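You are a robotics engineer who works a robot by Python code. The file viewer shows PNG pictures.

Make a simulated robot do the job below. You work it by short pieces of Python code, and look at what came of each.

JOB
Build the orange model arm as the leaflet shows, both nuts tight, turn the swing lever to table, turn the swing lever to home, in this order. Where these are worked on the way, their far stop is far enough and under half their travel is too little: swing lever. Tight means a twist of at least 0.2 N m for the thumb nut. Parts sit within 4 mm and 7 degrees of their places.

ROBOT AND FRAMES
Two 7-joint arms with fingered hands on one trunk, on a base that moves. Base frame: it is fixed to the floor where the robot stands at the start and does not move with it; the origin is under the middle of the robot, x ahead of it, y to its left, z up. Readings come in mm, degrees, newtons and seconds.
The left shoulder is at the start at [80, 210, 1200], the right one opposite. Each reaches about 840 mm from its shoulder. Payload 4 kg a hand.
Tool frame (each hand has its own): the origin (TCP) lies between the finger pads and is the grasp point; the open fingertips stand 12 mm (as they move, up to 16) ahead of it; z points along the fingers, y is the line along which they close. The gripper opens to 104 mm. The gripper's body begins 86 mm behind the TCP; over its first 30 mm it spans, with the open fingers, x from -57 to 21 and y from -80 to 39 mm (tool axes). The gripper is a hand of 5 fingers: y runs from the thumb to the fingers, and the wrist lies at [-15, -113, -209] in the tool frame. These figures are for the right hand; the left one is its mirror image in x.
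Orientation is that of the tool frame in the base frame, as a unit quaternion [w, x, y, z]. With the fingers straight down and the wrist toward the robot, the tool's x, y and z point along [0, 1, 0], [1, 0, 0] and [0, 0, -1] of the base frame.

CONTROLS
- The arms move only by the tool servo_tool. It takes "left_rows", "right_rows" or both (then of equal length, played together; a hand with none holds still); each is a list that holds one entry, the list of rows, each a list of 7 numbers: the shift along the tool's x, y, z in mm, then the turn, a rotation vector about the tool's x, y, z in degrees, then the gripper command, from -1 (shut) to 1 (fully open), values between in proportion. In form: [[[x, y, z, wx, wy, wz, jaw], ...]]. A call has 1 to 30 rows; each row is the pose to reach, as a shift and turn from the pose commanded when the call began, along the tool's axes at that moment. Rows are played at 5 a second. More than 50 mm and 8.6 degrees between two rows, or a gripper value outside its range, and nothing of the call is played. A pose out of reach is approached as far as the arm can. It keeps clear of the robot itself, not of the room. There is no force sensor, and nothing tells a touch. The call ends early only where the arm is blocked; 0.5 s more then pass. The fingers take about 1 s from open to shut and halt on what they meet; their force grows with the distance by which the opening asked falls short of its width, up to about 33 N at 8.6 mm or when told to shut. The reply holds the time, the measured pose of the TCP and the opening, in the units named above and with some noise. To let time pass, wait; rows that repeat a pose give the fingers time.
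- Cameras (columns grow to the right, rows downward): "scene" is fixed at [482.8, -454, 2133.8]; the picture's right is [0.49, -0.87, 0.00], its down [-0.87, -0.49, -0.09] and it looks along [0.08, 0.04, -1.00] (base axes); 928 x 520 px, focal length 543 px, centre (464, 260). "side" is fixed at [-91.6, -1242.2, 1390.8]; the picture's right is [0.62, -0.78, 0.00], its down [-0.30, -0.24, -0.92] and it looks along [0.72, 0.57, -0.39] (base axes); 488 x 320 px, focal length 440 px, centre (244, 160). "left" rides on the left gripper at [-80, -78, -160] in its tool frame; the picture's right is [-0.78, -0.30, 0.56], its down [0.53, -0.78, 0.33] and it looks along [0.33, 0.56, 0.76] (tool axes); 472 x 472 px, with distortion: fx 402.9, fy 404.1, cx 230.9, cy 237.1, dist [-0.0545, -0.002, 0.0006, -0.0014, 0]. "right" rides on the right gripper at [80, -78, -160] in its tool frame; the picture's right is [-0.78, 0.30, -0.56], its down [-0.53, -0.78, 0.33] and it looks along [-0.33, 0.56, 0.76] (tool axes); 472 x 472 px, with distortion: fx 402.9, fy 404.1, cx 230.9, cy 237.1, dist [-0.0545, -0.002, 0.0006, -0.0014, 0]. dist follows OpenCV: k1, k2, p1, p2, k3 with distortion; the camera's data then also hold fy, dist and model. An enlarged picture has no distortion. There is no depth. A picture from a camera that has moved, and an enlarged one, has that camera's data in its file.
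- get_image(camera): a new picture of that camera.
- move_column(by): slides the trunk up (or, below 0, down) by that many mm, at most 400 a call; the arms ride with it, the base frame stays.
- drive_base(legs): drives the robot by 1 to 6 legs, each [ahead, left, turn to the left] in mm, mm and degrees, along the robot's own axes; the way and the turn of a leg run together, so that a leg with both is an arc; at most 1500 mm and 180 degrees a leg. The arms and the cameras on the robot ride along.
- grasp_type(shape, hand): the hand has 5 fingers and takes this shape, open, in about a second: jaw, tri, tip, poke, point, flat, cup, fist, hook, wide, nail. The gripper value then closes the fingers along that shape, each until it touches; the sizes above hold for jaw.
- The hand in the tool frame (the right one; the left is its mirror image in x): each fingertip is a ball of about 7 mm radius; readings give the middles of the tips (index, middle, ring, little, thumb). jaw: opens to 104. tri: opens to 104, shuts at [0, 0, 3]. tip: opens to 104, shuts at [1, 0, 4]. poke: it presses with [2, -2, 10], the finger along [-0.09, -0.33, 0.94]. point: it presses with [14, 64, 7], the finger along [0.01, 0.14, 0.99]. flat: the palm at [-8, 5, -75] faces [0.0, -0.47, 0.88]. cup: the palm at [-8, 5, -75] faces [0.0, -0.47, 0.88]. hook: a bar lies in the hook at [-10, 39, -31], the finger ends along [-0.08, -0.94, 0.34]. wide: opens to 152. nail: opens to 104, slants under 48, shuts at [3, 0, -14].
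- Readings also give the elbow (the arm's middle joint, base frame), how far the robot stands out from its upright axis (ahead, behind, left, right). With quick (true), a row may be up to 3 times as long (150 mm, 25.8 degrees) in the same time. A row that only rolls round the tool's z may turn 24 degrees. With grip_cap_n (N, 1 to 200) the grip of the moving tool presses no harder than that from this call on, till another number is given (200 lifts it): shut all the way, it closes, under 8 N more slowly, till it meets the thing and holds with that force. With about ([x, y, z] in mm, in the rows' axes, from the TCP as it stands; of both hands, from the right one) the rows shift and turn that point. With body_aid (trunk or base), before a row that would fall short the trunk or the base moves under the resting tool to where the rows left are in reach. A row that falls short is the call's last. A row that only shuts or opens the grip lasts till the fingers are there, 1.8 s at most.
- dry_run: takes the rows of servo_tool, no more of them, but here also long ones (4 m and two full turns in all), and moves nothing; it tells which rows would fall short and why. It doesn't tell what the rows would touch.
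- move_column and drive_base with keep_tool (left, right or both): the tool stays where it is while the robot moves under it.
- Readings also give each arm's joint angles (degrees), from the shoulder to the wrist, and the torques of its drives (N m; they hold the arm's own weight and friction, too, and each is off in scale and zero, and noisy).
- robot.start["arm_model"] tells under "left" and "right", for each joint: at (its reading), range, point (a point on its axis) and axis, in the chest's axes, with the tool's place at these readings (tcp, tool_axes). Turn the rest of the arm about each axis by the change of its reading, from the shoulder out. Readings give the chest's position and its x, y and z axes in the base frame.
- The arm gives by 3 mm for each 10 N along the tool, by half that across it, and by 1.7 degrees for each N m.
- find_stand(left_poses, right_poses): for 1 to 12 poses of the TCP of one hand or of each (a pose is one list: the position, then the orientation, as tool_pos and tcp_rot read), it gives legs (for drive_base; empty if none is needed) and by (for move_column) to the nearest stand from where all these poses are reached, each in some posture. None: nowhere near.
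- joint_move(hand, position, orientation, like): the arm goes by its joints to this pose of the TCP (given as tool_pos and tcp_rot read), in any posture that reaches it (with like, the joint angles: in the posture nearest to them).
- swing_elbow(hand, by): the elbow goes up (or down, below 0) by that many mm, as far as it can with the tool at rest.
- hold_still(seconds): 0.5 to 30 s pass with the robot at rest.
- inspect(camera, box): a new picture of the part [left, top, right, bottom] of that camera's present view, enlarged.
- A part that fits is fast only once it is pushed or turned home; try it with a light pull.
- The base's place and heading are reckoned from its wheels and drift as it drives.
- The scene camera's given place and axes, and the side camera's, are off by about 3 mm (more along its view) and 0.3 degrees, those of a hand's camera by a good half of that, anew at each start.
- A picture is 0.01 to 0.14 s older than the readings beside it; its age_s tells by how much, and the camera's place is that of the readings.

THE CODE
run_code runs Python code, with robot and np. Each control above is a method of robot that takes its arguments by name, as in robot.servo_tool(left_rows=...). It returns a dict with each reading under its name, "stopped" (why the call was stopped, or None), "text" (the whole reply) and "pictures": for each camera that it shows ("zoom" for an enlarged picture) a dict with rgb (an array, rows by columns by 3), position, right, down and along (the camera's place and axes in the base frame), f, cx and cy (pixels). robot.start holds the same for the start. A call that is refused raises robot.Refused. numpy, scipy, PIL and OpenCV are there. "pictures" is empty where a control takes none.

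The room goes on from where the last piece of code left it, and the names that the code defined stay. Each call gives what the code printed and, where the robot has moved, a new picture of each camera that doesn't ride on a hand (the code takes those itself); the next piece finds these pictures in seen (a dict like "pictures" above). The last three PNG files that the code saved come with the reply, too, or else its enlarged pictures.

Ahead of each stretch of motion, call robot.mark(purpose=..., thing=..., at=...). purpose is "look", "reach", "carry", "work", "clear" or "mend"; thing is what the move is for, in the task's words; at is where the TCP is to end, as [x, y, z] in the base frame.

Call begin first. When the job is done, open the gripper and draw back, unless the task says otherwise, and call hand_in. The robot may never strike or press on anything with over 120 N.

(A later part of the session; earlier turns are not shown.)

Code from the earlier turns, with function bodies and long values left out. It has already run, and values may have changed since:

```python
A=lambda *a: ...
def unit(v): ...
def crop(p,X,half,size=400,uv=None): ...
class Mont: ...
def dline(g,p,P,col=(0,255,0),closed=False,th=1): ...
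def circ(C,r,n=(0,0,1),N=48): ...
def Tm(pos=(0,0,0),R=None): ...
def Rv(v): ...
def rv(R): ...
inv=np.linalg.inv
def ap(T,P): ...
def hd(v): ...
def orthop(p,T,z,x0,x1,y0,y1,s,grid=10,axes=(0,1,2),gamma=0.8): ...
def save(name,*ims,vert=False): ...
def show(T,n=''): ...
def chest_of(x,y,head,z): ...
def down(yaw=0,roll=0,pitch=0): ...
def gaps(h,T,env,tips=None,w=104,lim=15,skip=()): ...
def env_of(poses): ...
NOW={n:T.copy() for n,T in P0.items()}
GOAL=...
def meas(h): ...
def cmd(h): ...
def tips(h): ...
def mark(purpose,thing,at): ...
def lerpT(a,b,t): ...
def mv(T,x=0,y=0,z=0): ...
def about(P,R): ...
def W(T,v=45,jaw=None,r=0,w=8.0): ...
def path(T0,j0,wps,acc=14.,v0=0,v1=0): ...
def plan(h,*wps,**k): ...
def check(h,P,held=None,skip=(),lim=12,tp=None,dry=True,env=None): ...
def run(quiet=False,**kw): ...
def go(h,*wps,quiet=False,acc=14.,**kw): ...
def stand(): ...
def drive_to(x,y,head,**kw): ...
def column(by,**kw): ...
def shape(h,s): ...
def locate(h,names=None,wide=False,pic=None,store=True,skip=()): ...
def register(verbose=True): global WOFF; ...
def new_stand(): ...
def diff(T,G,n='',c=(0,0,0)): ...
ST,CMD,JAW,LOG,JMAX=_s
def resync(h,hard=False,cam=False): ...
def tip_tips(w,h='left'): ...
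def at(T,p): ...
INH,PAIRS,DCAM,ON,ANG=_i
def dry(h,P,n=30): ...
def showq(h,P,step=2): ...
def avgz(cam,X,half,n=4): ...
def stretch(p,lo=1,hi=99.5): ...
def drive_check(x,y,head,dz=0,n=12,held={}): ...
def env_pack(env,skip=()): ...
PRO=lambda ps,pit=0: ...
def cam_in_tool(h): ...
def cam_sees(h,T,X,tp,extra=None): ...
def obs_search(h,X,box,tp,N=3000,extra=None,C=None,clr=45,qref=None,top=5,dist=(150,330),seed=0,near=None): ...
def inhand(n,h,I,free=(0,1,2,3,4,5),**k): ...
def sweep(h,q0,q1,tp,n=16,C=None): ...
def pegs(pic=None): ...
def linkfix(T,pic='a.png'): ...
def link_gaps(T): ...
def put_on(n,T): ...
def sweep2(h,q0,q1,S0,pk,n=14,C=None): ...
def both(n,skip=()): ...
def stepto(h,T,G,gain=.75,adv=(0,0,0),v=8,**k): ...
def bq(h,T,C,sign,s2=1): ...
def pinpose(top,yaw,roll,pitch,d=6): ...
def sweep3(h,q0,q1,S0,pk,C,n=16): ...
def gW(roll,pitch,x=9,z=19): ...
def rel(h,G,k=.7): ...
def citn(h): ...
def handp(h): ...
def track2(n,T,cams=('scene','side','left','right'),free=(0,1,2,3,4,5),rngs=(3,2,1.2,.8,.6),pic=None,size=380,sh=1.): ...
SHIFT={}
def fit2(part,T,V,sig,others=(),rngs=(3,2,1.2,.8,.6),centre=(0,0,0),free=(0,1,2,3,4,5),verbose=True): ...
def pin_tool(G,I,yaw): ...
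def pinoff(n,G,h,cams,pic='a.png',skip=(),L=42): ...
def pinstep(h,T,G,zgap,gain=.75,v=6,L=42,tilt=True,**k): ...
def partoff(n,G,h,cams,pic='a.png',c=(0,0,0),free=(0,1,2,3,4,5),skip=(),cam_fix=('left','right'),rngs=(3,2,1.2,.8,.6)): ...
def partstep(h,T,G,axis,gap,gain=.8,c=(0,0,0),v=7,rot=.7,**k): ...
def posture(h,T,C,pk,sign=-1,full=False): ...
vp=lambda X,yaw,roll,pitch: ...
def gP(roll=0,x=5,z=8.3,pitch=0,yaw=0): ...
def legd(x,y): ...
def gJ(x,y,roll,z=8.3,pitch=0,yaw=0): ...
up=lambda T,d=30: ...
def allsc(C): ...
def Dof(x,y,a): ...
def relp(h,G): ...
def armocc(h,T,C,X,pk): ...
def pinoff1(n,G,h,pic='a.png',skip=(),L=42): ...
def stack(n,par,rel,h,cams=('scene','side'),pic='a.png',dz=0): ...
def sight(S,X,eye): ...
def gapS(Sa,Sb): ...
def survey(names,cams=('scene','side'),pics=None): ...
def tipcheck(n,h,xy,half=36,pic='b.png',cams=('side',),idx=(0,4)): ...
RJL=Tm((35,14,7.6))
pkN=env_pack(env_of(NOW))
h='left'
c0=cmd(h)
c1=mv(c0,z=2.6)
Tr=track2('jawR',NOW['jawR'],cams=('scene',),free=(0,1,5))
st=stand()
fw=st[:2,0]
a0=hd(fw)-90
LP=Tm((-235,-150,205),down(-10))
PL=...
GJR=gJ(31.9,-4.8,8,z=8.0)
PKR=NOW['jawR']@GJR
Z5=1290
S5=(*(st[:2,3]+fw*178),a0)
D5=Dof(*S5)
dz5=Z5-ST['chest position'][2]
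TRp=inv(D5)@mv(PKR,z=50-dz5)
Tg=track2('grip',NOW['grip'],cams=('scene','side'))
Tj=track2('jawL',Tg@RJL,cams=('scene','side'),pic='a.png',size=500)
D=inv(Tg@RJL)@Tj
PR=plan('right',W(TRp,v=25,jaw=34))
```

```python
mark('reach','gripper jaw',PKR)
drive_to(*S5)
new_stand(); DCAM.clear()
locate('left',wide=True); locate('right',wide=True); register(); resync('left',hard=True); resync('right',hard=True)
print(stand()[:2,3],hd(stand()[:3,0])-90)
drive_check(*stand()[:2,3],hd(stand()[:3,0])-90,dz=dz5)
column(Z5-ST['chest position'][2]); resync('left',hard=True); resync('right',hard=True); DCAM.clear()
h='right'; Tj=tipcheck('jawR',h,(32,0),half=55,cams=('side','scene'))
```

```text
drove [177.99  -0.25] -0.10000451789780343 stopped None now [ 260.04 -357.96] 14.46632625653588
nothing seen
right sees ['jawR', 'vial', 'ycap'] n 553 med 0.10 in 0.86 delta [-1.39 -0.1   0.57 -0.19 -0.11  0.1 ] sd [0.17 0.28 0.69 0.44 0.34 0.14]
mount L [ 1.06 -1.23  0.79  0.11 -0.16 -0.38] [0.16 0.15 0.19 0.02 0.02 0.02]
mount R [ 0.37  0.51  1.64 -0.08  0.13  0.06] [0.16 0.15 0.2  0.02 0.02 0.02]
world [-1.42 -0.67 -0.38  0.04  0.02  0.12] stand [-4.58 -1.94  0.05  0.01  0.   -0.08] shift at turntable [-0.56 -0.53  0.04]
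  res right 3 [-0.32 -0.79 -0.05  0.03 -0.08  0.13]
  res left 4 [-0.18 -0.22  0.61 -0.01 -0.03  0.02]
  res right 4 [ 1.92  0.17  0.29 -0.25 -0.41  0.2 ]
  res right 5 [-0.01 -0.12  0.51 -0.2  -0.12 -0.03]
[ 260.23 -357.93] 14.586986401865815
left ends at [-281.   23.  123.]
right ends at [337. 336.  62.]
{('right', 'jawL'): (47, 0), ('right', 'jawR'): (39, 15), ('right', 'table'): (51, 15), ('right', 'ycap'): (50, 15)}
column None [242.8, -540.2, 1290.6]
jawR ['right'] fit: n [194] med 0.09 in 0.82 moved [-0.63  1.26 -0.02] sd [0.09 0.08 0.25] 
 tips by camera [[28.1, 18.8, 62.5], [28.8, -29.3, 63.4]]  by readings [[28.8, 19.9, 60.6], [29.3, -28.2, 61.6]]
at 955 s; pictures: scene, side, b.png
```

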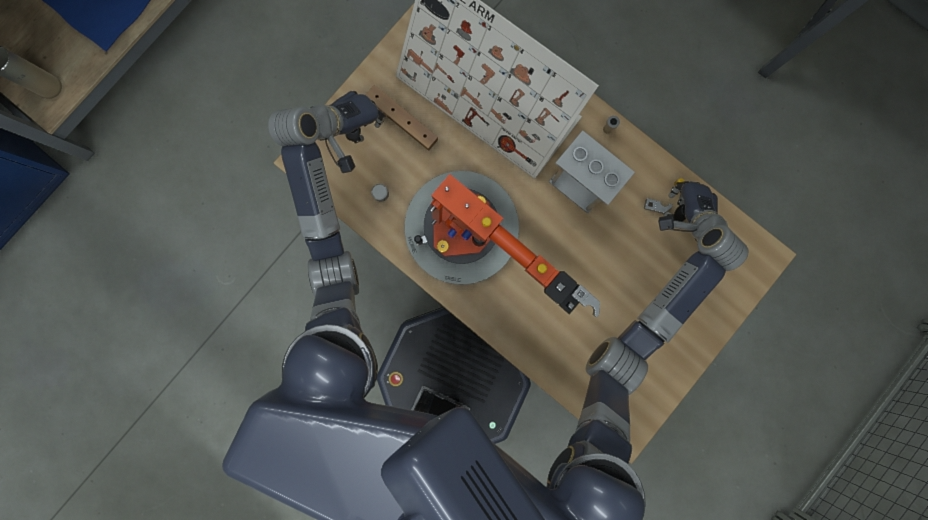

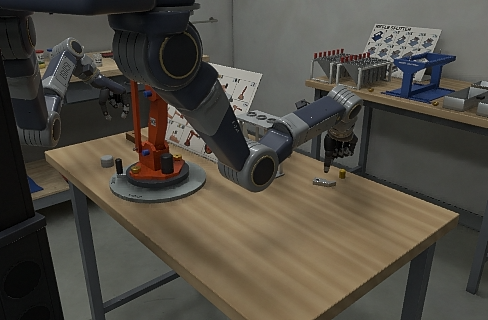

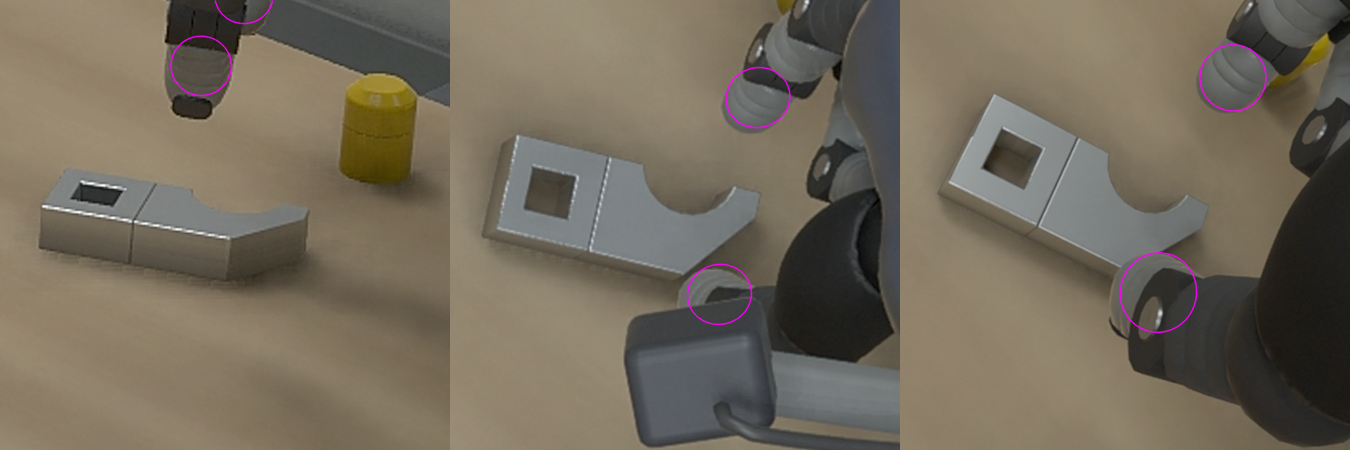

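```python
tp=A(28.3,-5.0,61.0); d=NOW['jawR'][:3,:3]@A(30.9-tp[0],-4.6-tp[1],8.6-tp[2]); T1=mv(cmd(h),*d)
P=plan(h,W(mv(T1,z=16),v=16,r=8,jaw=28),W(T1,v=6,jaw=27)); check(h,P,tp=lambda j:tip_tips(j,h),lim=30,dry=False)
run(right=P); resync(h)
Tj=tipcheck('jawR',h,(28,0),half=36,cams=('side','scene'))
```

```text
right 6 rows; margin 45 end q [ 12.  42.   4.  47.  22. -60. -31.] gaps {'jawR/tip': (-2.0, 5), 'table/tip': (1.4, 5), 'ycap/f0': (25.8, 5)}
right t 956.5 at [339.61 338.44  13.66] off [0.16 0.71 1.7 ] [ 0.05  0.1  -0.01] w 25.8 q [ 12.  41.   4.  49.  22. -60. -30.]
jawR ['right'] fit: n [196] med 0.09 in 0.80 moved [-1.18  2.99  0.13] sd [0.1  0.09 0.29] 
 tips by camera [[31.8, 15.2, 10.1], [30.4, -26.9, 10.9]]  by readings [[32.5, 16.8, 9.5], [31.0, -25.3, 10.4]]
at 957 s; pictures: scene, side, b.png
```

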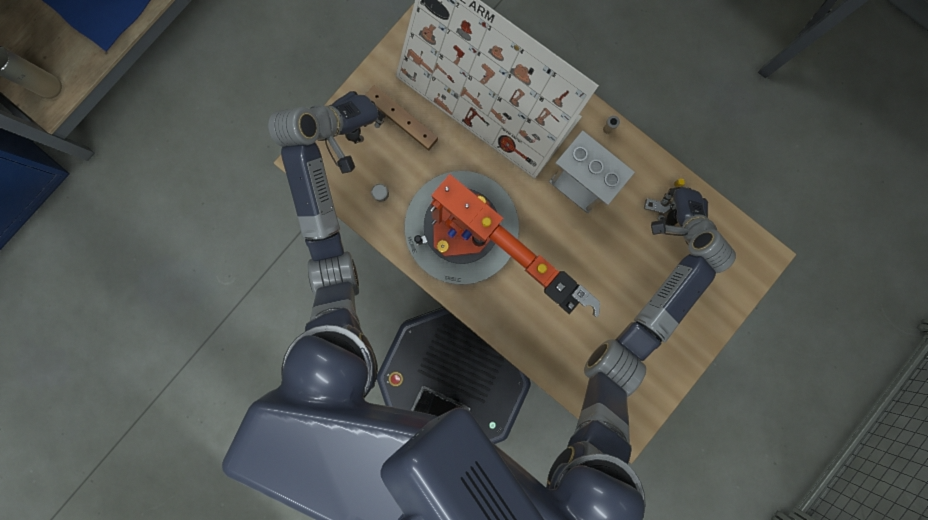

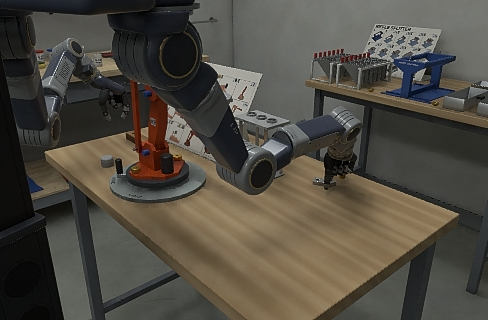

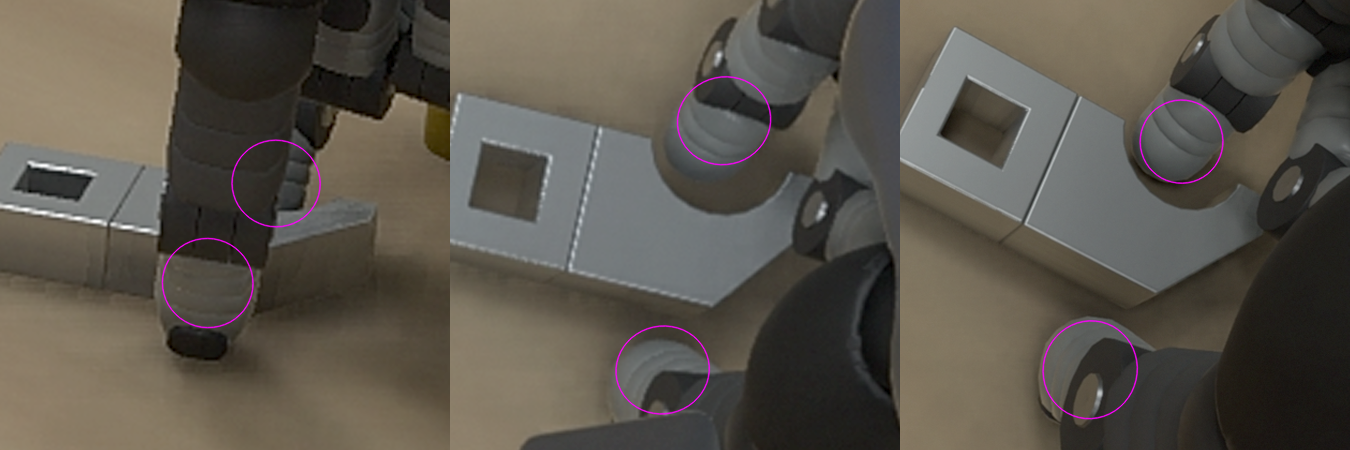

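```python
d=NOW['jawR'][:3,:3]@A(.3,1.0,-1.7); T1=mv(cmd(h),*d)
run(right=[(T1,23),(T1,19),(T1,0),(T1,0)],grip_cap_n=14)
Tj=track2('jawR',NOW['jawR'],cams=('right','side','scene'),pic='a.png',size=420,sh=1.5); diff(Tj,NOW['jawR']); Tjh=mv(Tj,*SHIFT['right']); print(ap(inv(Tjh)@handp(h),tips(h))[[0,4]])
```

```text
right t 957.8 at [339.86 339.81  11.46] off [0.51 0.64 0.24] [ 0.28  0.05 -0.02] w 15.1 q [ 12.  41.   4.  48.  22. -60. -30.]
jawR ['right', 'side', 'scene'] fit2: n [158, 152, 149] med 0.11 in 0.82 [np.int64(361)] moved [-0.72 -1.02  0.08  0.73  0.35  2.75] sd [0.19 0.24 0.28 0.44 0.41 0.29] shifts [[0.3, 0.1, -0.9], [-0.0, -0.0, -0.0], [0.0, 0.0, 0.0]]
 off [-0.33 -1.79  0.07] turn [0.73 0.35 2.75]
[[ 30.78   7.05   9.82]
 [ 31.65 -16.58  11.1 ]]
at 958 s; pictures: scene, side, a.png
```

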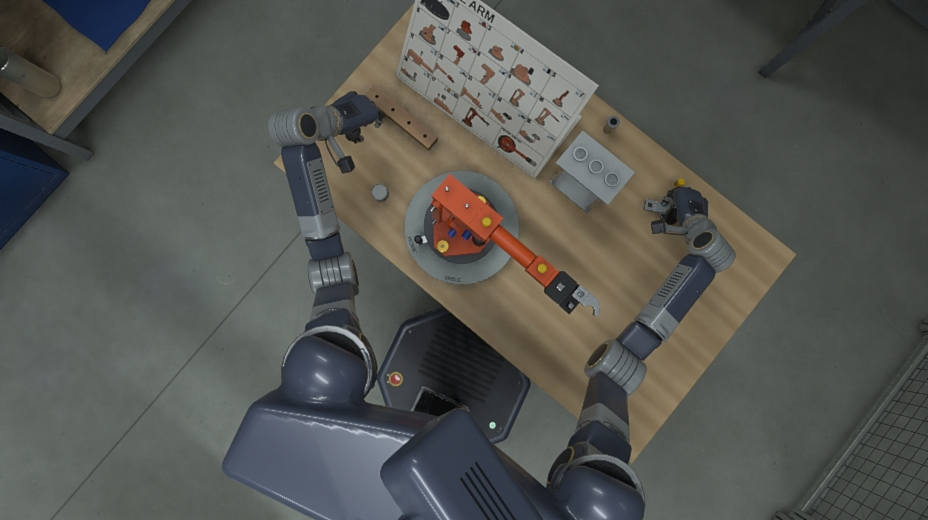

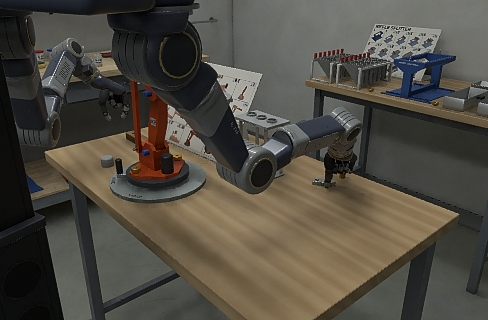

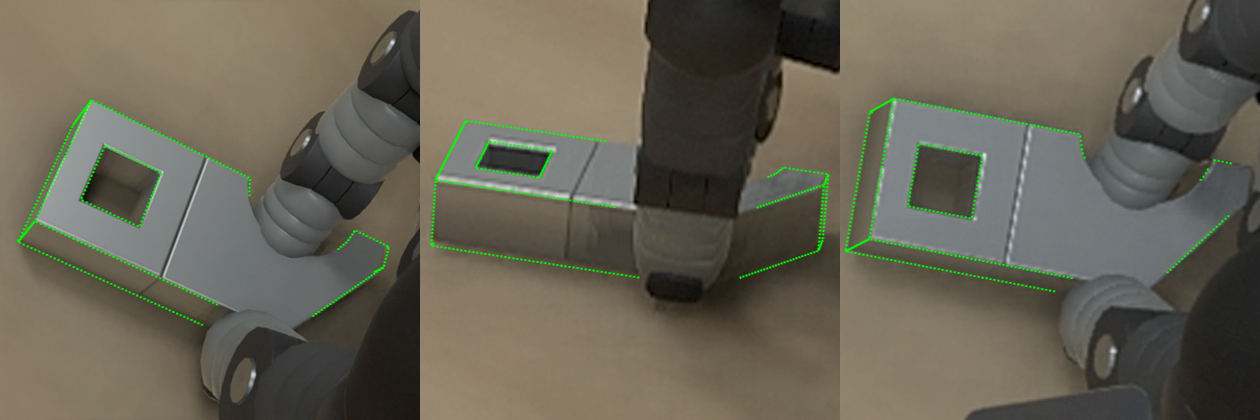

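```python
X=ap(Tj,(30,-10,10)); p=avgz('side',X,30,8)
g1=orthop(stretch(p),Tj,-17,10,55,-8,32,14,grid=5,axes=(0,2,1),gamma=.8)
Hm=meas(h); Hc=mv(handp(h),*(-SHIFT['right']))
def dr(g,p,i):
    for H_,col in((Hm,(0,255,0)),(Hc,(255,0,255))):
        for c_ in ap(H_,tips(h))[[0,4]]: dline(g,p,circ(c_,7,unit(c_-p['position'])),col,True)
Mont([stretch(crop(p,X,24,560)),stretch(crop(avgz('right',X,30,3),X,26,560))],2,'b.png',dr,.8); save('a.png',g1)
print(ap(inv(Tj)@Hm,tips(h))[[0,4]],ap(inv(Tj)@Hc,tips(h))[[0,4]],tips(h)[[0,4]],unit(ap(inv(Tj),p['position'])))
```

```text
[[ 31.8    7.94   8.47]
 [ 32.64 -15.69   9.74]] [[ 30.78   7.05   9.82]
 [ 31.65 -16.58  11.1 ]] [[  2.7   9.6   3.2]
 [  1.1 -14.    2. ]] [ 0.16 -0.88  0.44]
at 958 s; pictures: b.png, a.png
```

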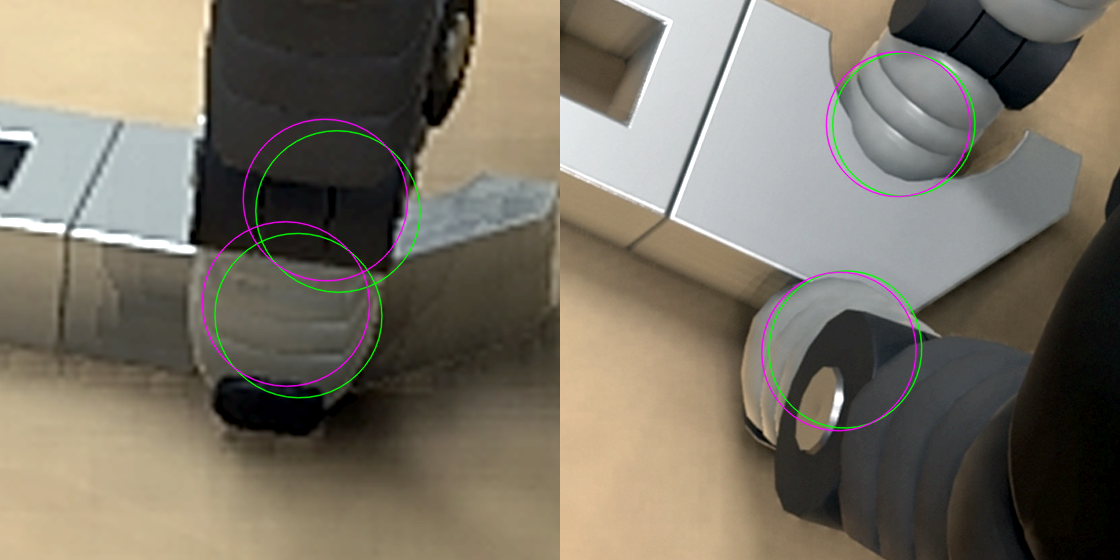

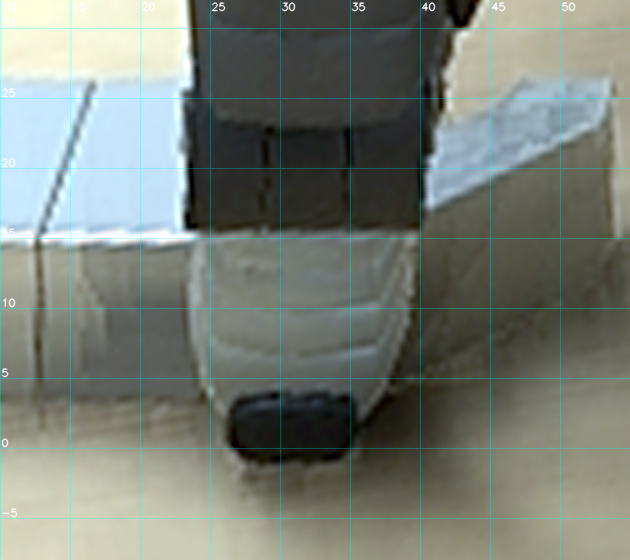

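```python
INH['jawR']=inv(handp(h))@Tjh; NOW['jawR']=Tj
RJR=Tm((35,-14,7.6)); GOAL['jawR']=NOW['grip']@RJR
drive_check(*stand()[:2,3],hd(stand()[:3,0])-90,dz=170)
mark('carry','gripper jaw',GOAL['jawR']@inv(INH['jawR']))
column(1460-ST['chest position'][2]); resync('left',hard=True); resync('right',hard=True); DCAM.clear()
NOW['jawR']=handp(h)@INH['jawR']
Tj=track2('jawR',NOW['jawR'],cams=('right','side','scene'),pic='a.png',size=420,sh=1.5); Tjh=mv(Tj,*SHIFT['right']); diff(Tjh,NOW['jawR']); show(Tj); print(ap(inv(Tjh)@handp(h),tips(h))[[0,4]]); INH['jawR']=inv(handp(h))@Tjh; NOW['jawR']=Tj
S4b=(296,-535,12); drive_check(*S4b,held={'right':'jawR'})
```

```text
left ends at [-281.   22.  294.]
right ends at [340. 340. 181.]
{('right', 'table'): (2, 11), ('right', 'jawR'): (-11, 0), ('right', 'ycap'): (31, 0), ('right', 'jawL'): (46, 15)}
column None [244.8, -539.0, 1459.5]
jawR ['right', 'side', 'scene'] fit2: n [149, 167, 154] med 0.13 in 0.81 [np.int64(362)] moved [ 0.11  1.1  -1.83  1.21 -3.26 -1.27] sd [0.19 0.24 0.26 0.41 0.38 0.27] shifts [[0.2, 0.6, -1.1], [-0.0, -0.0, 0.0], [0.0, 0.0, 0.0]]
 off [ 0.52  2.23 -4.08] turn [ 1.21 -3.26 -1.27]
 pos [309.49 325.39 163.21] ypr [27.35 -3.53  0.15]
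[[ 32.42   7.27  11.79]
 [ 31.53 -17.83  10.92]]
left ends at [-227. -131.  291.]
right ends at [405. 157. 177.]
{('right', 'jawR'): (-10, 0), ('right', 'jawL'): (45, 0)}
at 960 s; pictures: scene, side, a.png
```

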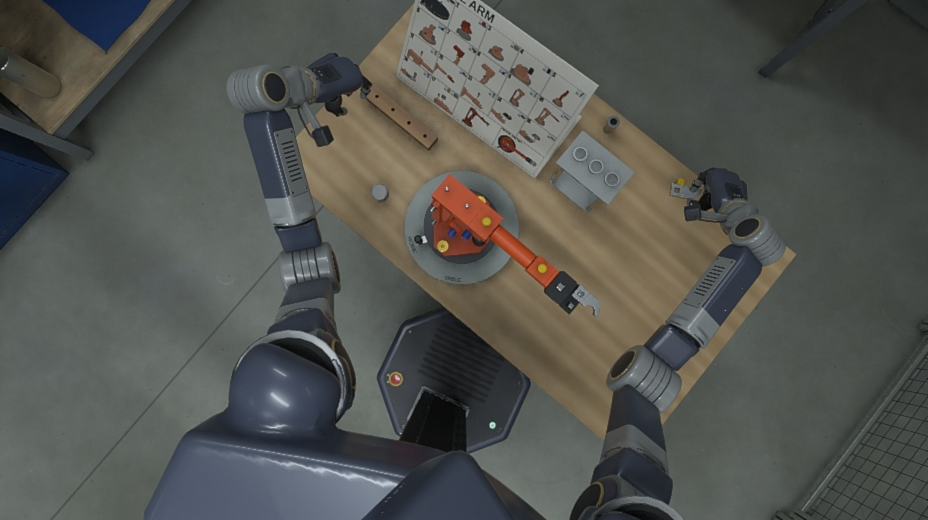

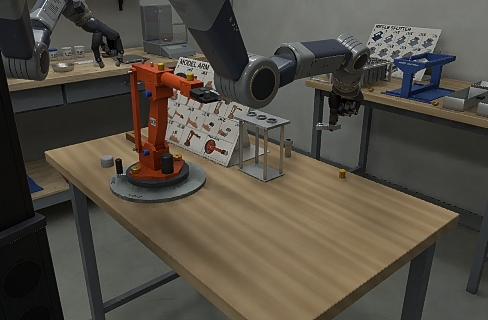

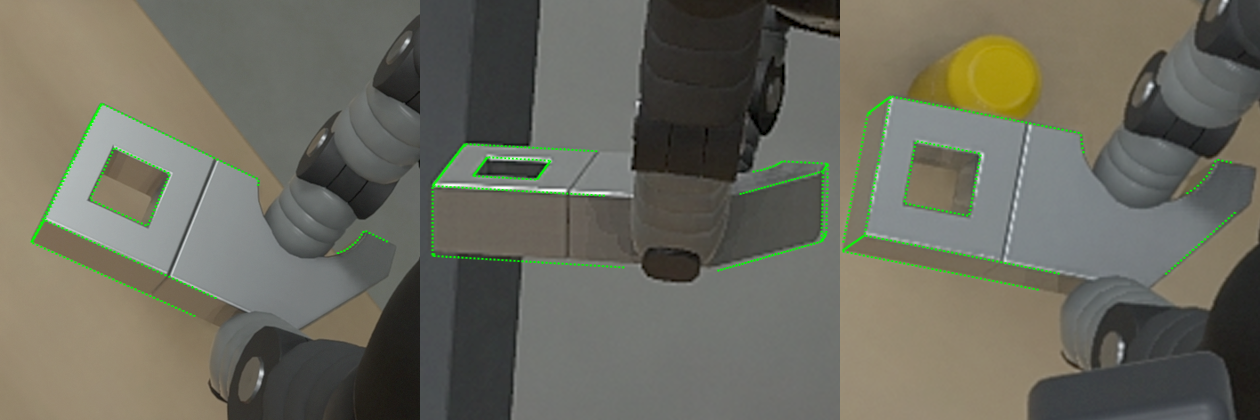

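```python
X=ap(Tj,(30,-10,10)); p=avgz('side',X,30,8); print(unit(ap(inv(Tj),p['position'])))
g2=orthop(stretch(p),Tj,-17,10,55,-8,32,14,grid=5,axes=(0,2,1),gamma=.8); save('a.png',g1,g2)
print(tips(h)[[0,4]],ST['right_gripper_width'])
save('b.png',stretch(crop(avgz('right',X,30,3),X,26,560))['rgb'])
```

```text
[ 0.2  -0.93  0.31]
[[  0.2  11.    3.1]
 [  0.5 -14.1   4.2]] 15.0
at 960 s; pictures: a.png, b.png
```

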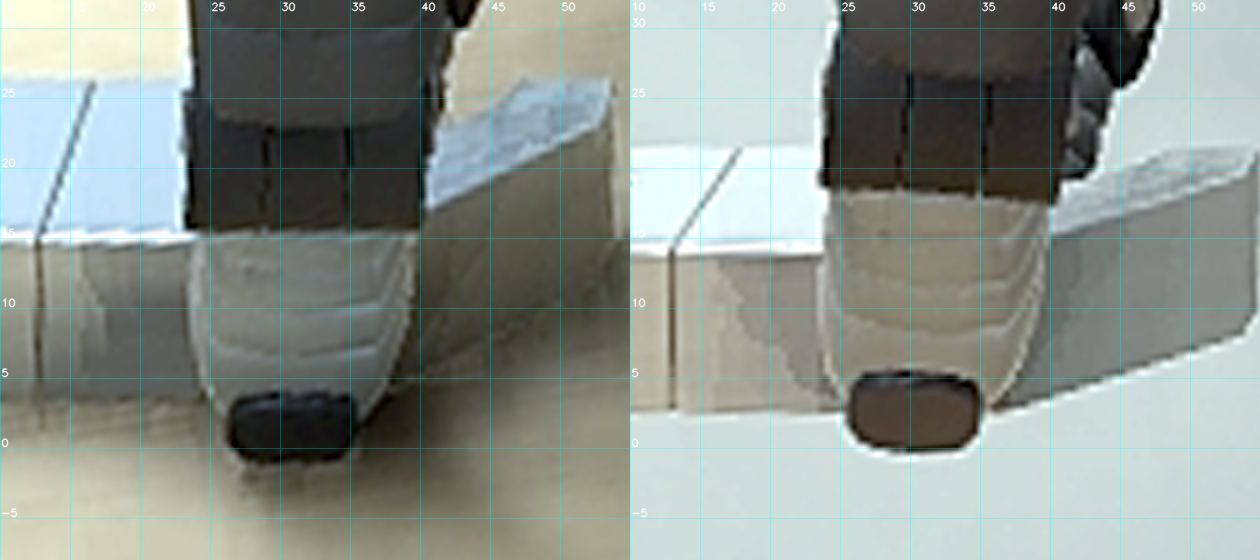

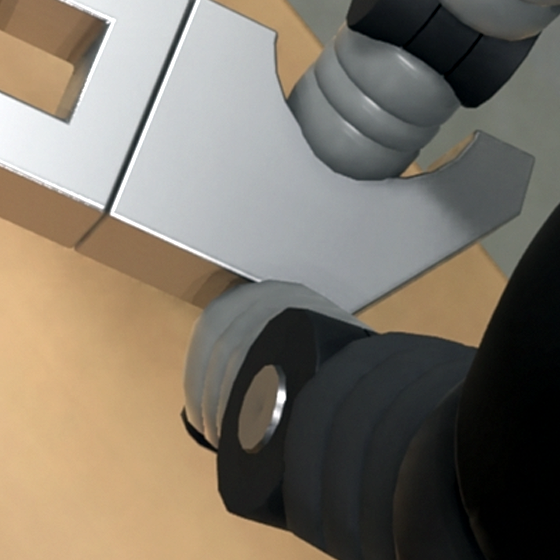

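```python
drive_to(*S4b)
new_stand(); DCAM.clear()
NOW['jawR']=handp(h)@INH['jawR']
locate('left',wide=True,skip=('jawR',)); locate('right',wide=True,skip=('jawR',)); register(); resync('left',hard=True); resync('right',hard=True)
print(stand()[:2,3],hd(stand()[:3,0])-90)
NOW['jawR']=handp(h)@INH['jawR']
Tj=track2('jawR',NOW['jawR'],cams=('right','side','scene'),pic='a.png',size=420,sh=2.5); Tjh=mv(Tj,*SHIFT['right']); diff(Tjh,NOW['jawR'],c=(31,0,9)); show(Tj); print(ap(inv(Tjh)@handp(h),tips(h))[[0,4]]); INH['jawR']=inv(handp(h))@Tjh; NOW['jawR']=Tj
```

```text
drove [-180.47    5.9 ] -2.5869954701971167 stopped None now [ 291.42 -526.47] 12.286985579648388
left sees ['base', 'link', 'foot', 'turn', 'gcap', 'nut1', 'A2'] n 1588 med 0.18 in 0.76 delta [ 0.51  1.33 -0.49  0.03 -0.04  0.01] sd [0.13 0.3  0.56 0.08 0.09 0.08]
right sees ['ycap', 'vial'] n 142 med 0.10 in 0.85 delta [ 2.63 -5.94 -0.4   0.12 -0.96  2.35] sd [0.9  3.34 5.4  1.83 1.34 1.21]
mount L [ 1.06 -1.27  0.83  0.11 -0.16 -0.38] [0.16 0.15 0.18 0.02 0.02 0.02]
mount R [ 0.37  0.53  1.63 -0.08  0.13  0.05] [0.16 0.15 0.2  0.02 0.02 0.02]
world [-1.43 -0.66 -0.39  0.04  0.02  0.12] stand [-5.76 -2.9  -0.02 -0.01 -0.01 -0.24] shift at turntable [ 0.46 -0.11 -0.24]
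  res right 4 [ 1.88  0.27  0.31 -0.25 -0.41  0.19]
  res right 5 [-0.01 -0.11  0.52 -0.19 -0.11 -0.02]
  res left 6 [ 0.04  1.3  -0.25  0.05 -0.03  0.16]
  res right 6 [ 1.03 -5.21 -0.06  0.14 -0.95  2.5 ]
[ 290.48 -527.39] 12.132682167646905
jawR ['right', 'side', 'scene'] fit2: n [181, 148, 155] med 0.12 in 0.83 [np.int64(382)] moved [ 1.32  0.15  1.13 -0.14 -0.38 -0.15] sd [0.19 0.22 0.25 0.4  0.33 0.27] shifts [[-1.2, -0.3, -0.8], [-0.1, -0.1, -0.0], [0.1, 0.1, 0.0]]
 off [ 0.08 -0.2   0.36] turn [-0.14 -0.38 -0.15]
 pos [375.3  152.32 164.77] ypr [24.51 -3.78 -0.03]
[[ 32.4    7.48  11.45]
 [ 31.57 -17.62  10.46]]
at 963 s; pictures: scene, side, a.png
```

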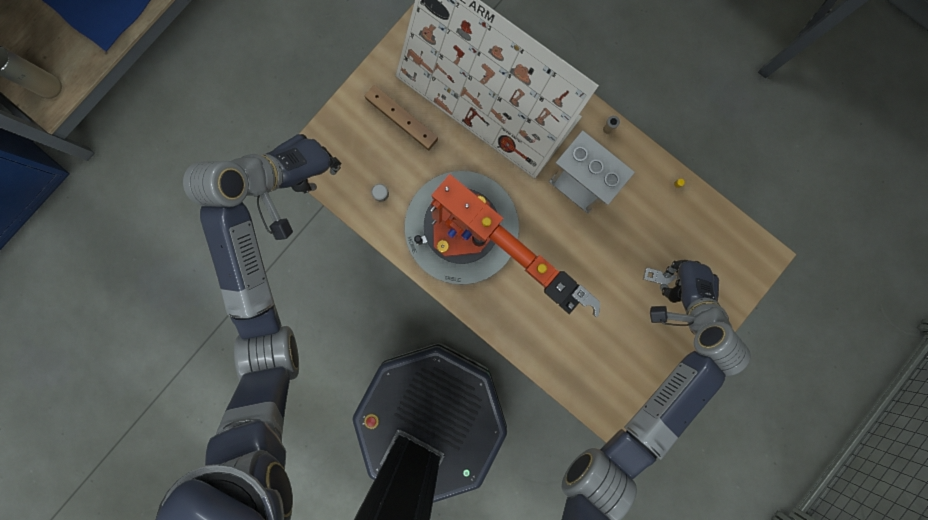

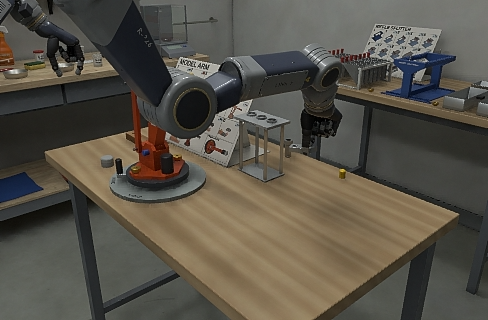

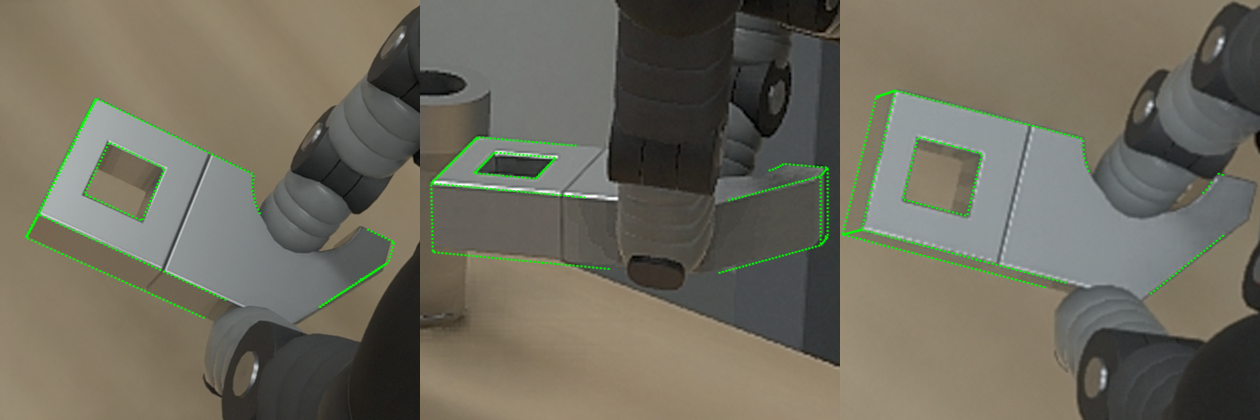

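```python
GJ=GOAL['jawR']; PUR=GJ@inv(INH['jawR']); HU=GJ@Tm((0,0,16+16))@inv(INH['jawR']); c0=cmd(h)
PC=plan(h,W(at(lerpT(c0,HU,.6),(385,50,345)),v=32,r=75,w=7),W(mv(HU,x=8,y=0,z=16),v=28,r=14,w=7),W(HU,v=11),acc=7.)
check(h,PC,held=('jawR',INH['jawR']),lim=35); showq(h,PC,4); print(dry(h,PC+[(mv(PUR,z=-5),0)]))
mark('carry','gripper jaw',PUR)
run(right=PC); resync(h)
Tg=track2('grip',NOW['grip'],cams=('scene','side')); show(Tg); put_on('grip',Tg); GJ=GOAL['jawR']=Tg@RJR
Tj=partoff('jawR',GJ,h,('scene','side','right'),cam_fix=('right',)); print(ap(inv(mv(Tj,*SHIFT['right']))@handp(h),tips(h))[[0,4]])
```

```text
right 15 rows; margin 20 end q [-16.  19.   9. 113.  -3. -92.  25.] gaps {'jawL/held': (19.3, 14), 'grip/held': (17.6, 14), 'grip/tip': (20.6, 14), 'wrist/held': (22.3, 14), 'jawL/tip': (25.9, 14)}
  dry: every row is in reach
   [405. 161. 181.] [ 12  41   4  48  22 -60 -30] 46
   [397. 118. 245.] [  9  34   5  72  18 -73 -17] 42
   [374.  45. 337.] [  3  28   6 100  11 -91   3] 24
   [313. -20. 352.] [-14  21   8 114  -2 -94  24] 21
every row is in reach
right t 966.6 at [307.75 -19.74 339.1 ] off [ 2.09  2.04 -1.66] [0.09 0.17 0.17] w 10.3 q [ -7.  19.  -1. 114.  -0. -92.  28.]
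grip ['scene', 'side'] fit2: n [427, 343] med 0.15 in 0.75 [np.int64(554)] moved [ 0.04  0.03  0.01  0.21  0.02 -0.15] sd [0.2  0.18 0.22 0.21 0.15 0.16] shifts [[0.1, 0.1, 0.0], [-0.1, -0.1, -0.0]]
 pos [233.27  -2.32 293.41] ypr [-1.48  5.43  0.33]
right sees ['grip', 'wrist', 'ycap', 'foot', 'jawL', 'yel1'] n 1019 med 0.11 in 0.85 delta [ 1.03  0.36  0.44 -0.   -0.01  0.09] sd [0.13 0.31 0.51 0.05 0.05 0.06]
  used [ 0.96  0.5   0.21  0.02 -0.    0.06] hand shift [1.05 0.56 0.19]
jawR ['scene', 'side', 'right'] fit2: n [156, 83, 165] med 0.14 in 0.82 [np.int64(315)] moved [ 0.07 -0.61 -0.3  -1.73 -2.36 -0.34] sd [0.19 0.2  0.26 0.66 0.37 0.27] shifts [[0.1, 0.1, 0.0], [-0.1, -0.1, -0.0], [-0.1, -0.0, -0.1]]
  off [ 3.05  2.27 31.73] turn [-1.78 -2.44 -0.02]
[[ 32.05   8.08  11.22]
 [ 33.32 -16.42  10.72]]
at 967 s; pictures: scene, side, a.png
```

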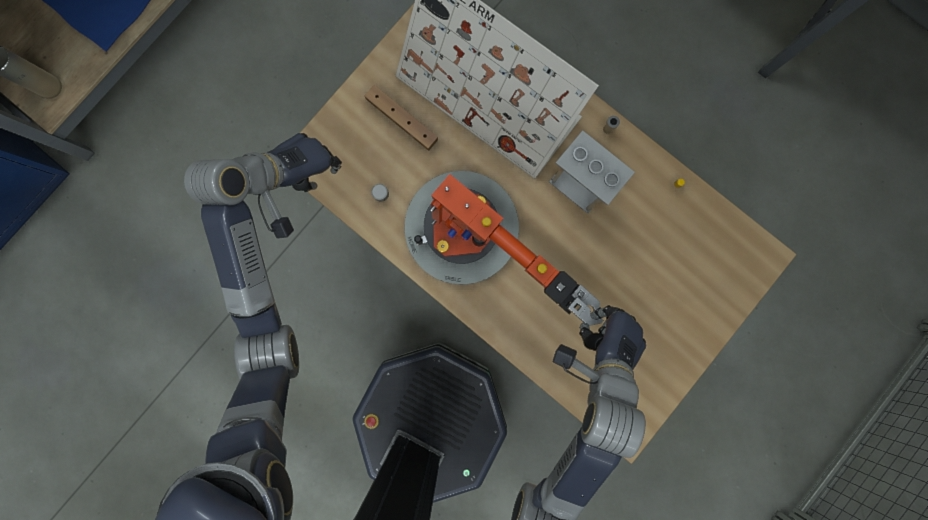

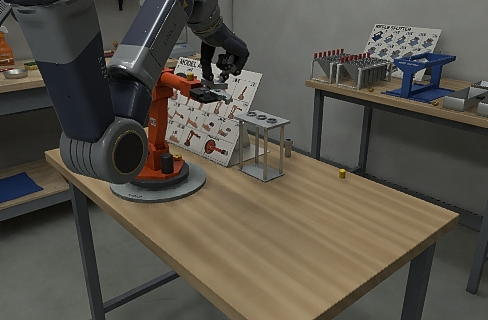

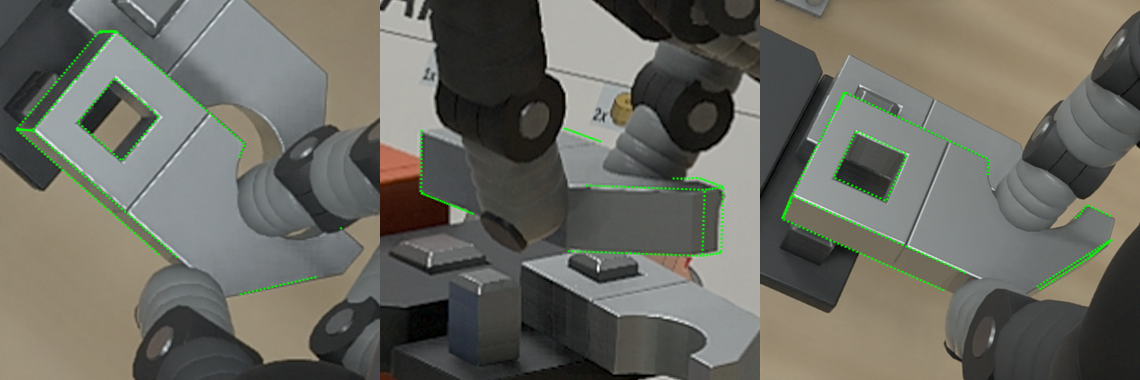

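```python
INH['jawR']=inv(handp(h))@mv(Tj,*SHIFT['right'])
partstep(h,Tj,GJ,2,15.9+2.8,.8,v=6,rot=.95); resync(h)
Tj=partoff('jawR',GJ,h,('scene','side','right'),cam_fix=('right',)); print(ap(inv(mv(Tj,*SHIFT['right']))@handp(h),tips(h))[[0,4]])
```

```text
right t 967.8 at [303.17 -24.74 326.2 ] off [-0.9  -2.45  0.92] [ 0.04 -0.23 -0.33] w 10.3 q [ -7.  14.  -1. 114.   0. -86.  29.]
right sees ['grip', 'wrist', 'ycap', 'foot', 'yel1', 'jawL'] n 1066 med 0.14 in 0.84 delta [0.46 0.51 0.39 0.05 0.05 0.13] sd [0.14 0.34 0.53 0.05 0.05 0.06]
  used [0.42 0.54 0.31 0.05 0.05 0.11] hand shift [0.68 0.61 0.15]
jawR ['scene', 'side', 'right'] fit2: n [155, 76, 153] med 0.13 in 0.89 [np.int64(319)] moved [ 0.22  0.18 -0.31 -0.3  -0.95 -0.07] sd [0.2  0.21 0.26 0.7  0.36 0.33] shifts [[0.1, 0.1, 0.0], [-0.0, -0.1, -0.0], [-0.2, -0.1, -0.1]]
  off [ 0.6  -1.06 18.42] turn [-0.19 -1.27 -0.42]
[[ 32.12   7.99  11.47]
 [ 33.42 -16.51  10.84]]
at 968 s; pictures: scene, side, a.png
```

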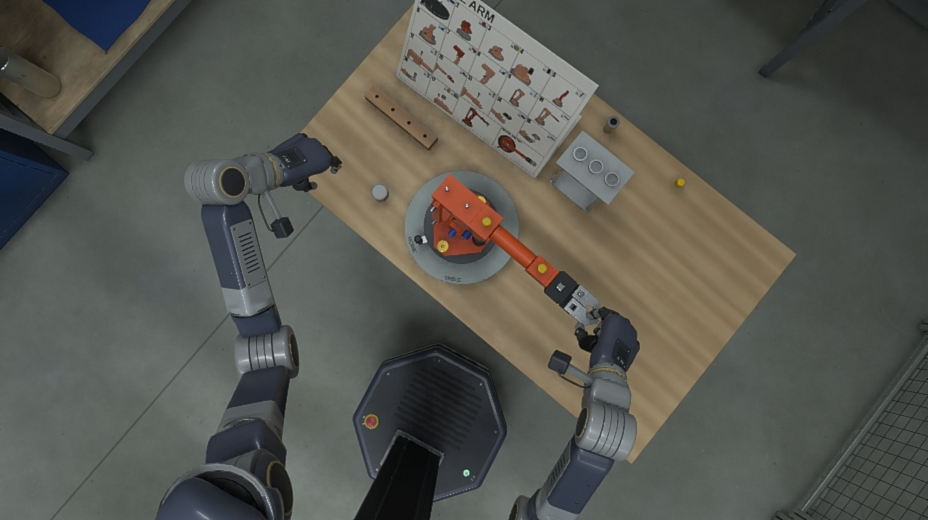

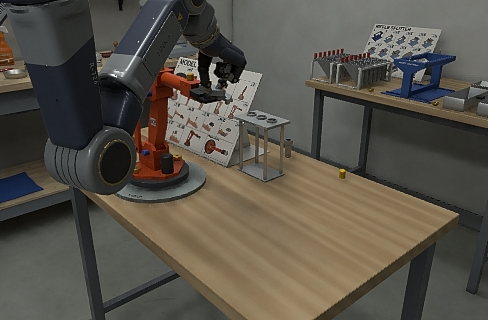

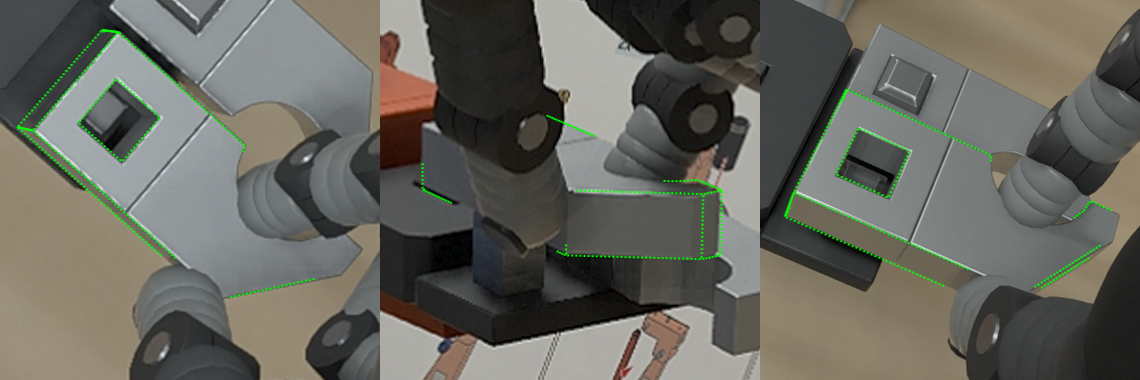

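```python
INH['jawR']=inv(handp(h))@mv(Tj,*SHIFT['right'])
mark('work','gripper jaw',GJ@inv(INH['jawR']))
D=inv(GJ)@Tj; a=rv(Tj[:3,:3]@GJ[:3,:3].T); ax=GJ[:3,2]
c1=Tm(GJ[:3,:3]@A(-D[0,3]*.8,-D[1,3]*.8,0))@about(ap(Tj,(0,0,0)),Rv(-a*.6))@cmd(h)
go(h,W(mv(c1,*(-ax*1.2)),v=2),W(mv(c1,*(-ax*9)),v=3))
Tp,Tj=stack('jawR','grip',RJR,h); print(ap(inv(mv(Tj,*SHIFT['right']))@handp(h),tips(h))[[0,4]])
```

```text
right t 969.2 at [301.99 -24.95 317.5 ] off [-0.32 -2.4   1.1 ] [ 0.14 -0.01  0.05] w 10.3 q [ -7.  12.  -1. 114.   1. -83.  29.]
grip ['scene', 'side'] fit2: n [312, 158] med 0.12 in 0.74 [np.int64(324)] moved [-0.01 -0.32  0.55 -0.13 -0.88 -0.28] sd [0.2  0.18 0.23 0.31 0.18 0.21] shifts [[0.0, -0.0, -0.0], [-0.0, 0.0, 0.0]]
jawR ['scene', 'side', 'right'] fit2: n [156, 72, 167] med 0.14 in 0.85 [np.int64(323)] moved [ 2.33  1.83  0.52 -0.79  0.67 -0.73] sd [0.24 0.23 0.33 0.68 0.57 0.34] shifts [[0.1, 0.1, 0.0], [-0.0, -0.0, -0.0], [-2.2, -2.0, -0.1]]
  parent moved [-0.   -0.43  0.89] turn [-0.13 -0.88 -0.28] | part off seat [-0.12 -0.14  9.64] turn [-0.69  1.15 -0.46]
[[ 31.89   8.23  11.26]
 [ 33.54 -16.24  10.33]]
at 969 s; pictures: scene, side, a.png
```

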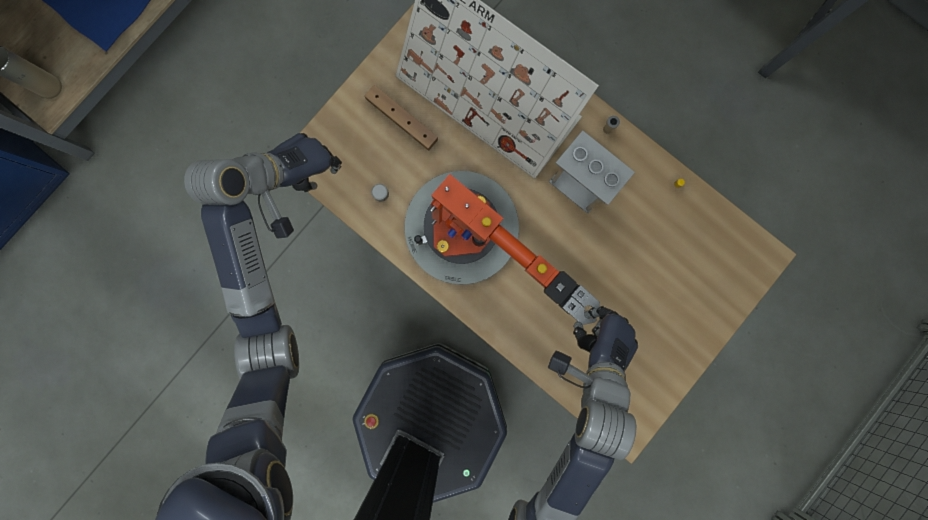

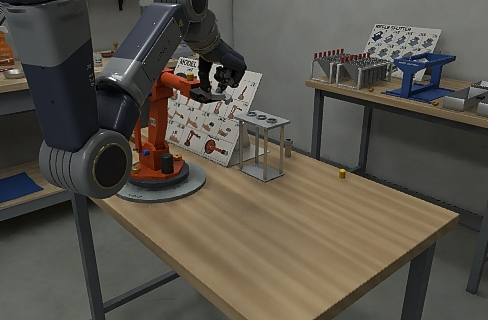

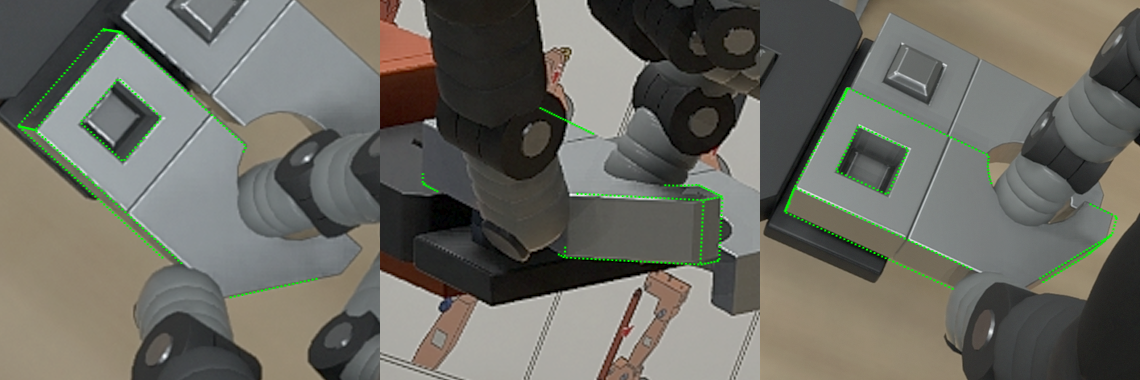

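```python
c1=mv(cmd(h),.5,.2,0)
go(h,W(mv(c1,*(-ax*8)),v=3.5),W(mv(c1,*(-ax*11.7)),v=2))
Tp,Tj=stack('jawR','grip',RJR,h,dz=-.5); print(ap(inv(mv(Tj,*SHIFT['right']))@handp(h),tips(h))[[0,4]])
X=ap(Tj,(20,14,8)); Mont([crop(avgz(c,X,50,3),X,46,480) for c in ('scene','side','right')],3,'b.png',lambda g,p:None,.7)
```

```text
right t 970.8 at [301.34 -21.4  305.91] off [-0.36  0.85  1.15] [ 0.23 -0.09  0.03] w 10.3 q [ -7.  11.  -1. 113.   1. -80.  29.]
grip ['scene', 'side'] fit2: n [367, 138] med 0.18 in 0.70 [np.int64(332)] moved [ 0.22 -0.23  0.38 -1.1  -0.56 -0.38] sd [0.2  0.19 0.25 0.32 0.34 0.22] shifts [[0.0, 0.0, 0.0], [-0.0, -0.0, 0.0]]
jawR ['scene', 'side', 'right'] fit2: n [142, 79, 134] med 0.11 in 0.88 [np.int64(294)] moved [ 1.11  2.06  0.52  0.35  2.78 -0.11] sd [0.22 0.22 0.31 0.71 0.47 0.25] shifts [[0.1, 0.2, 0.0], [-0.1, -0.1, -0.0], [-1.3, -1.6, -0.6]]
  parent moved [ 0.18 -0.46  0.35] turn [-1.1  -0.56 -0.38] | part off seat [-0.43  0.6  -0.42] turn [1.34 3.   0.51]
[[ 32.02   7.63  12.14]
 [ 33.39 -16.86  11.69]]
at 971 s; pictures: scene, side, a.png, b.png
```

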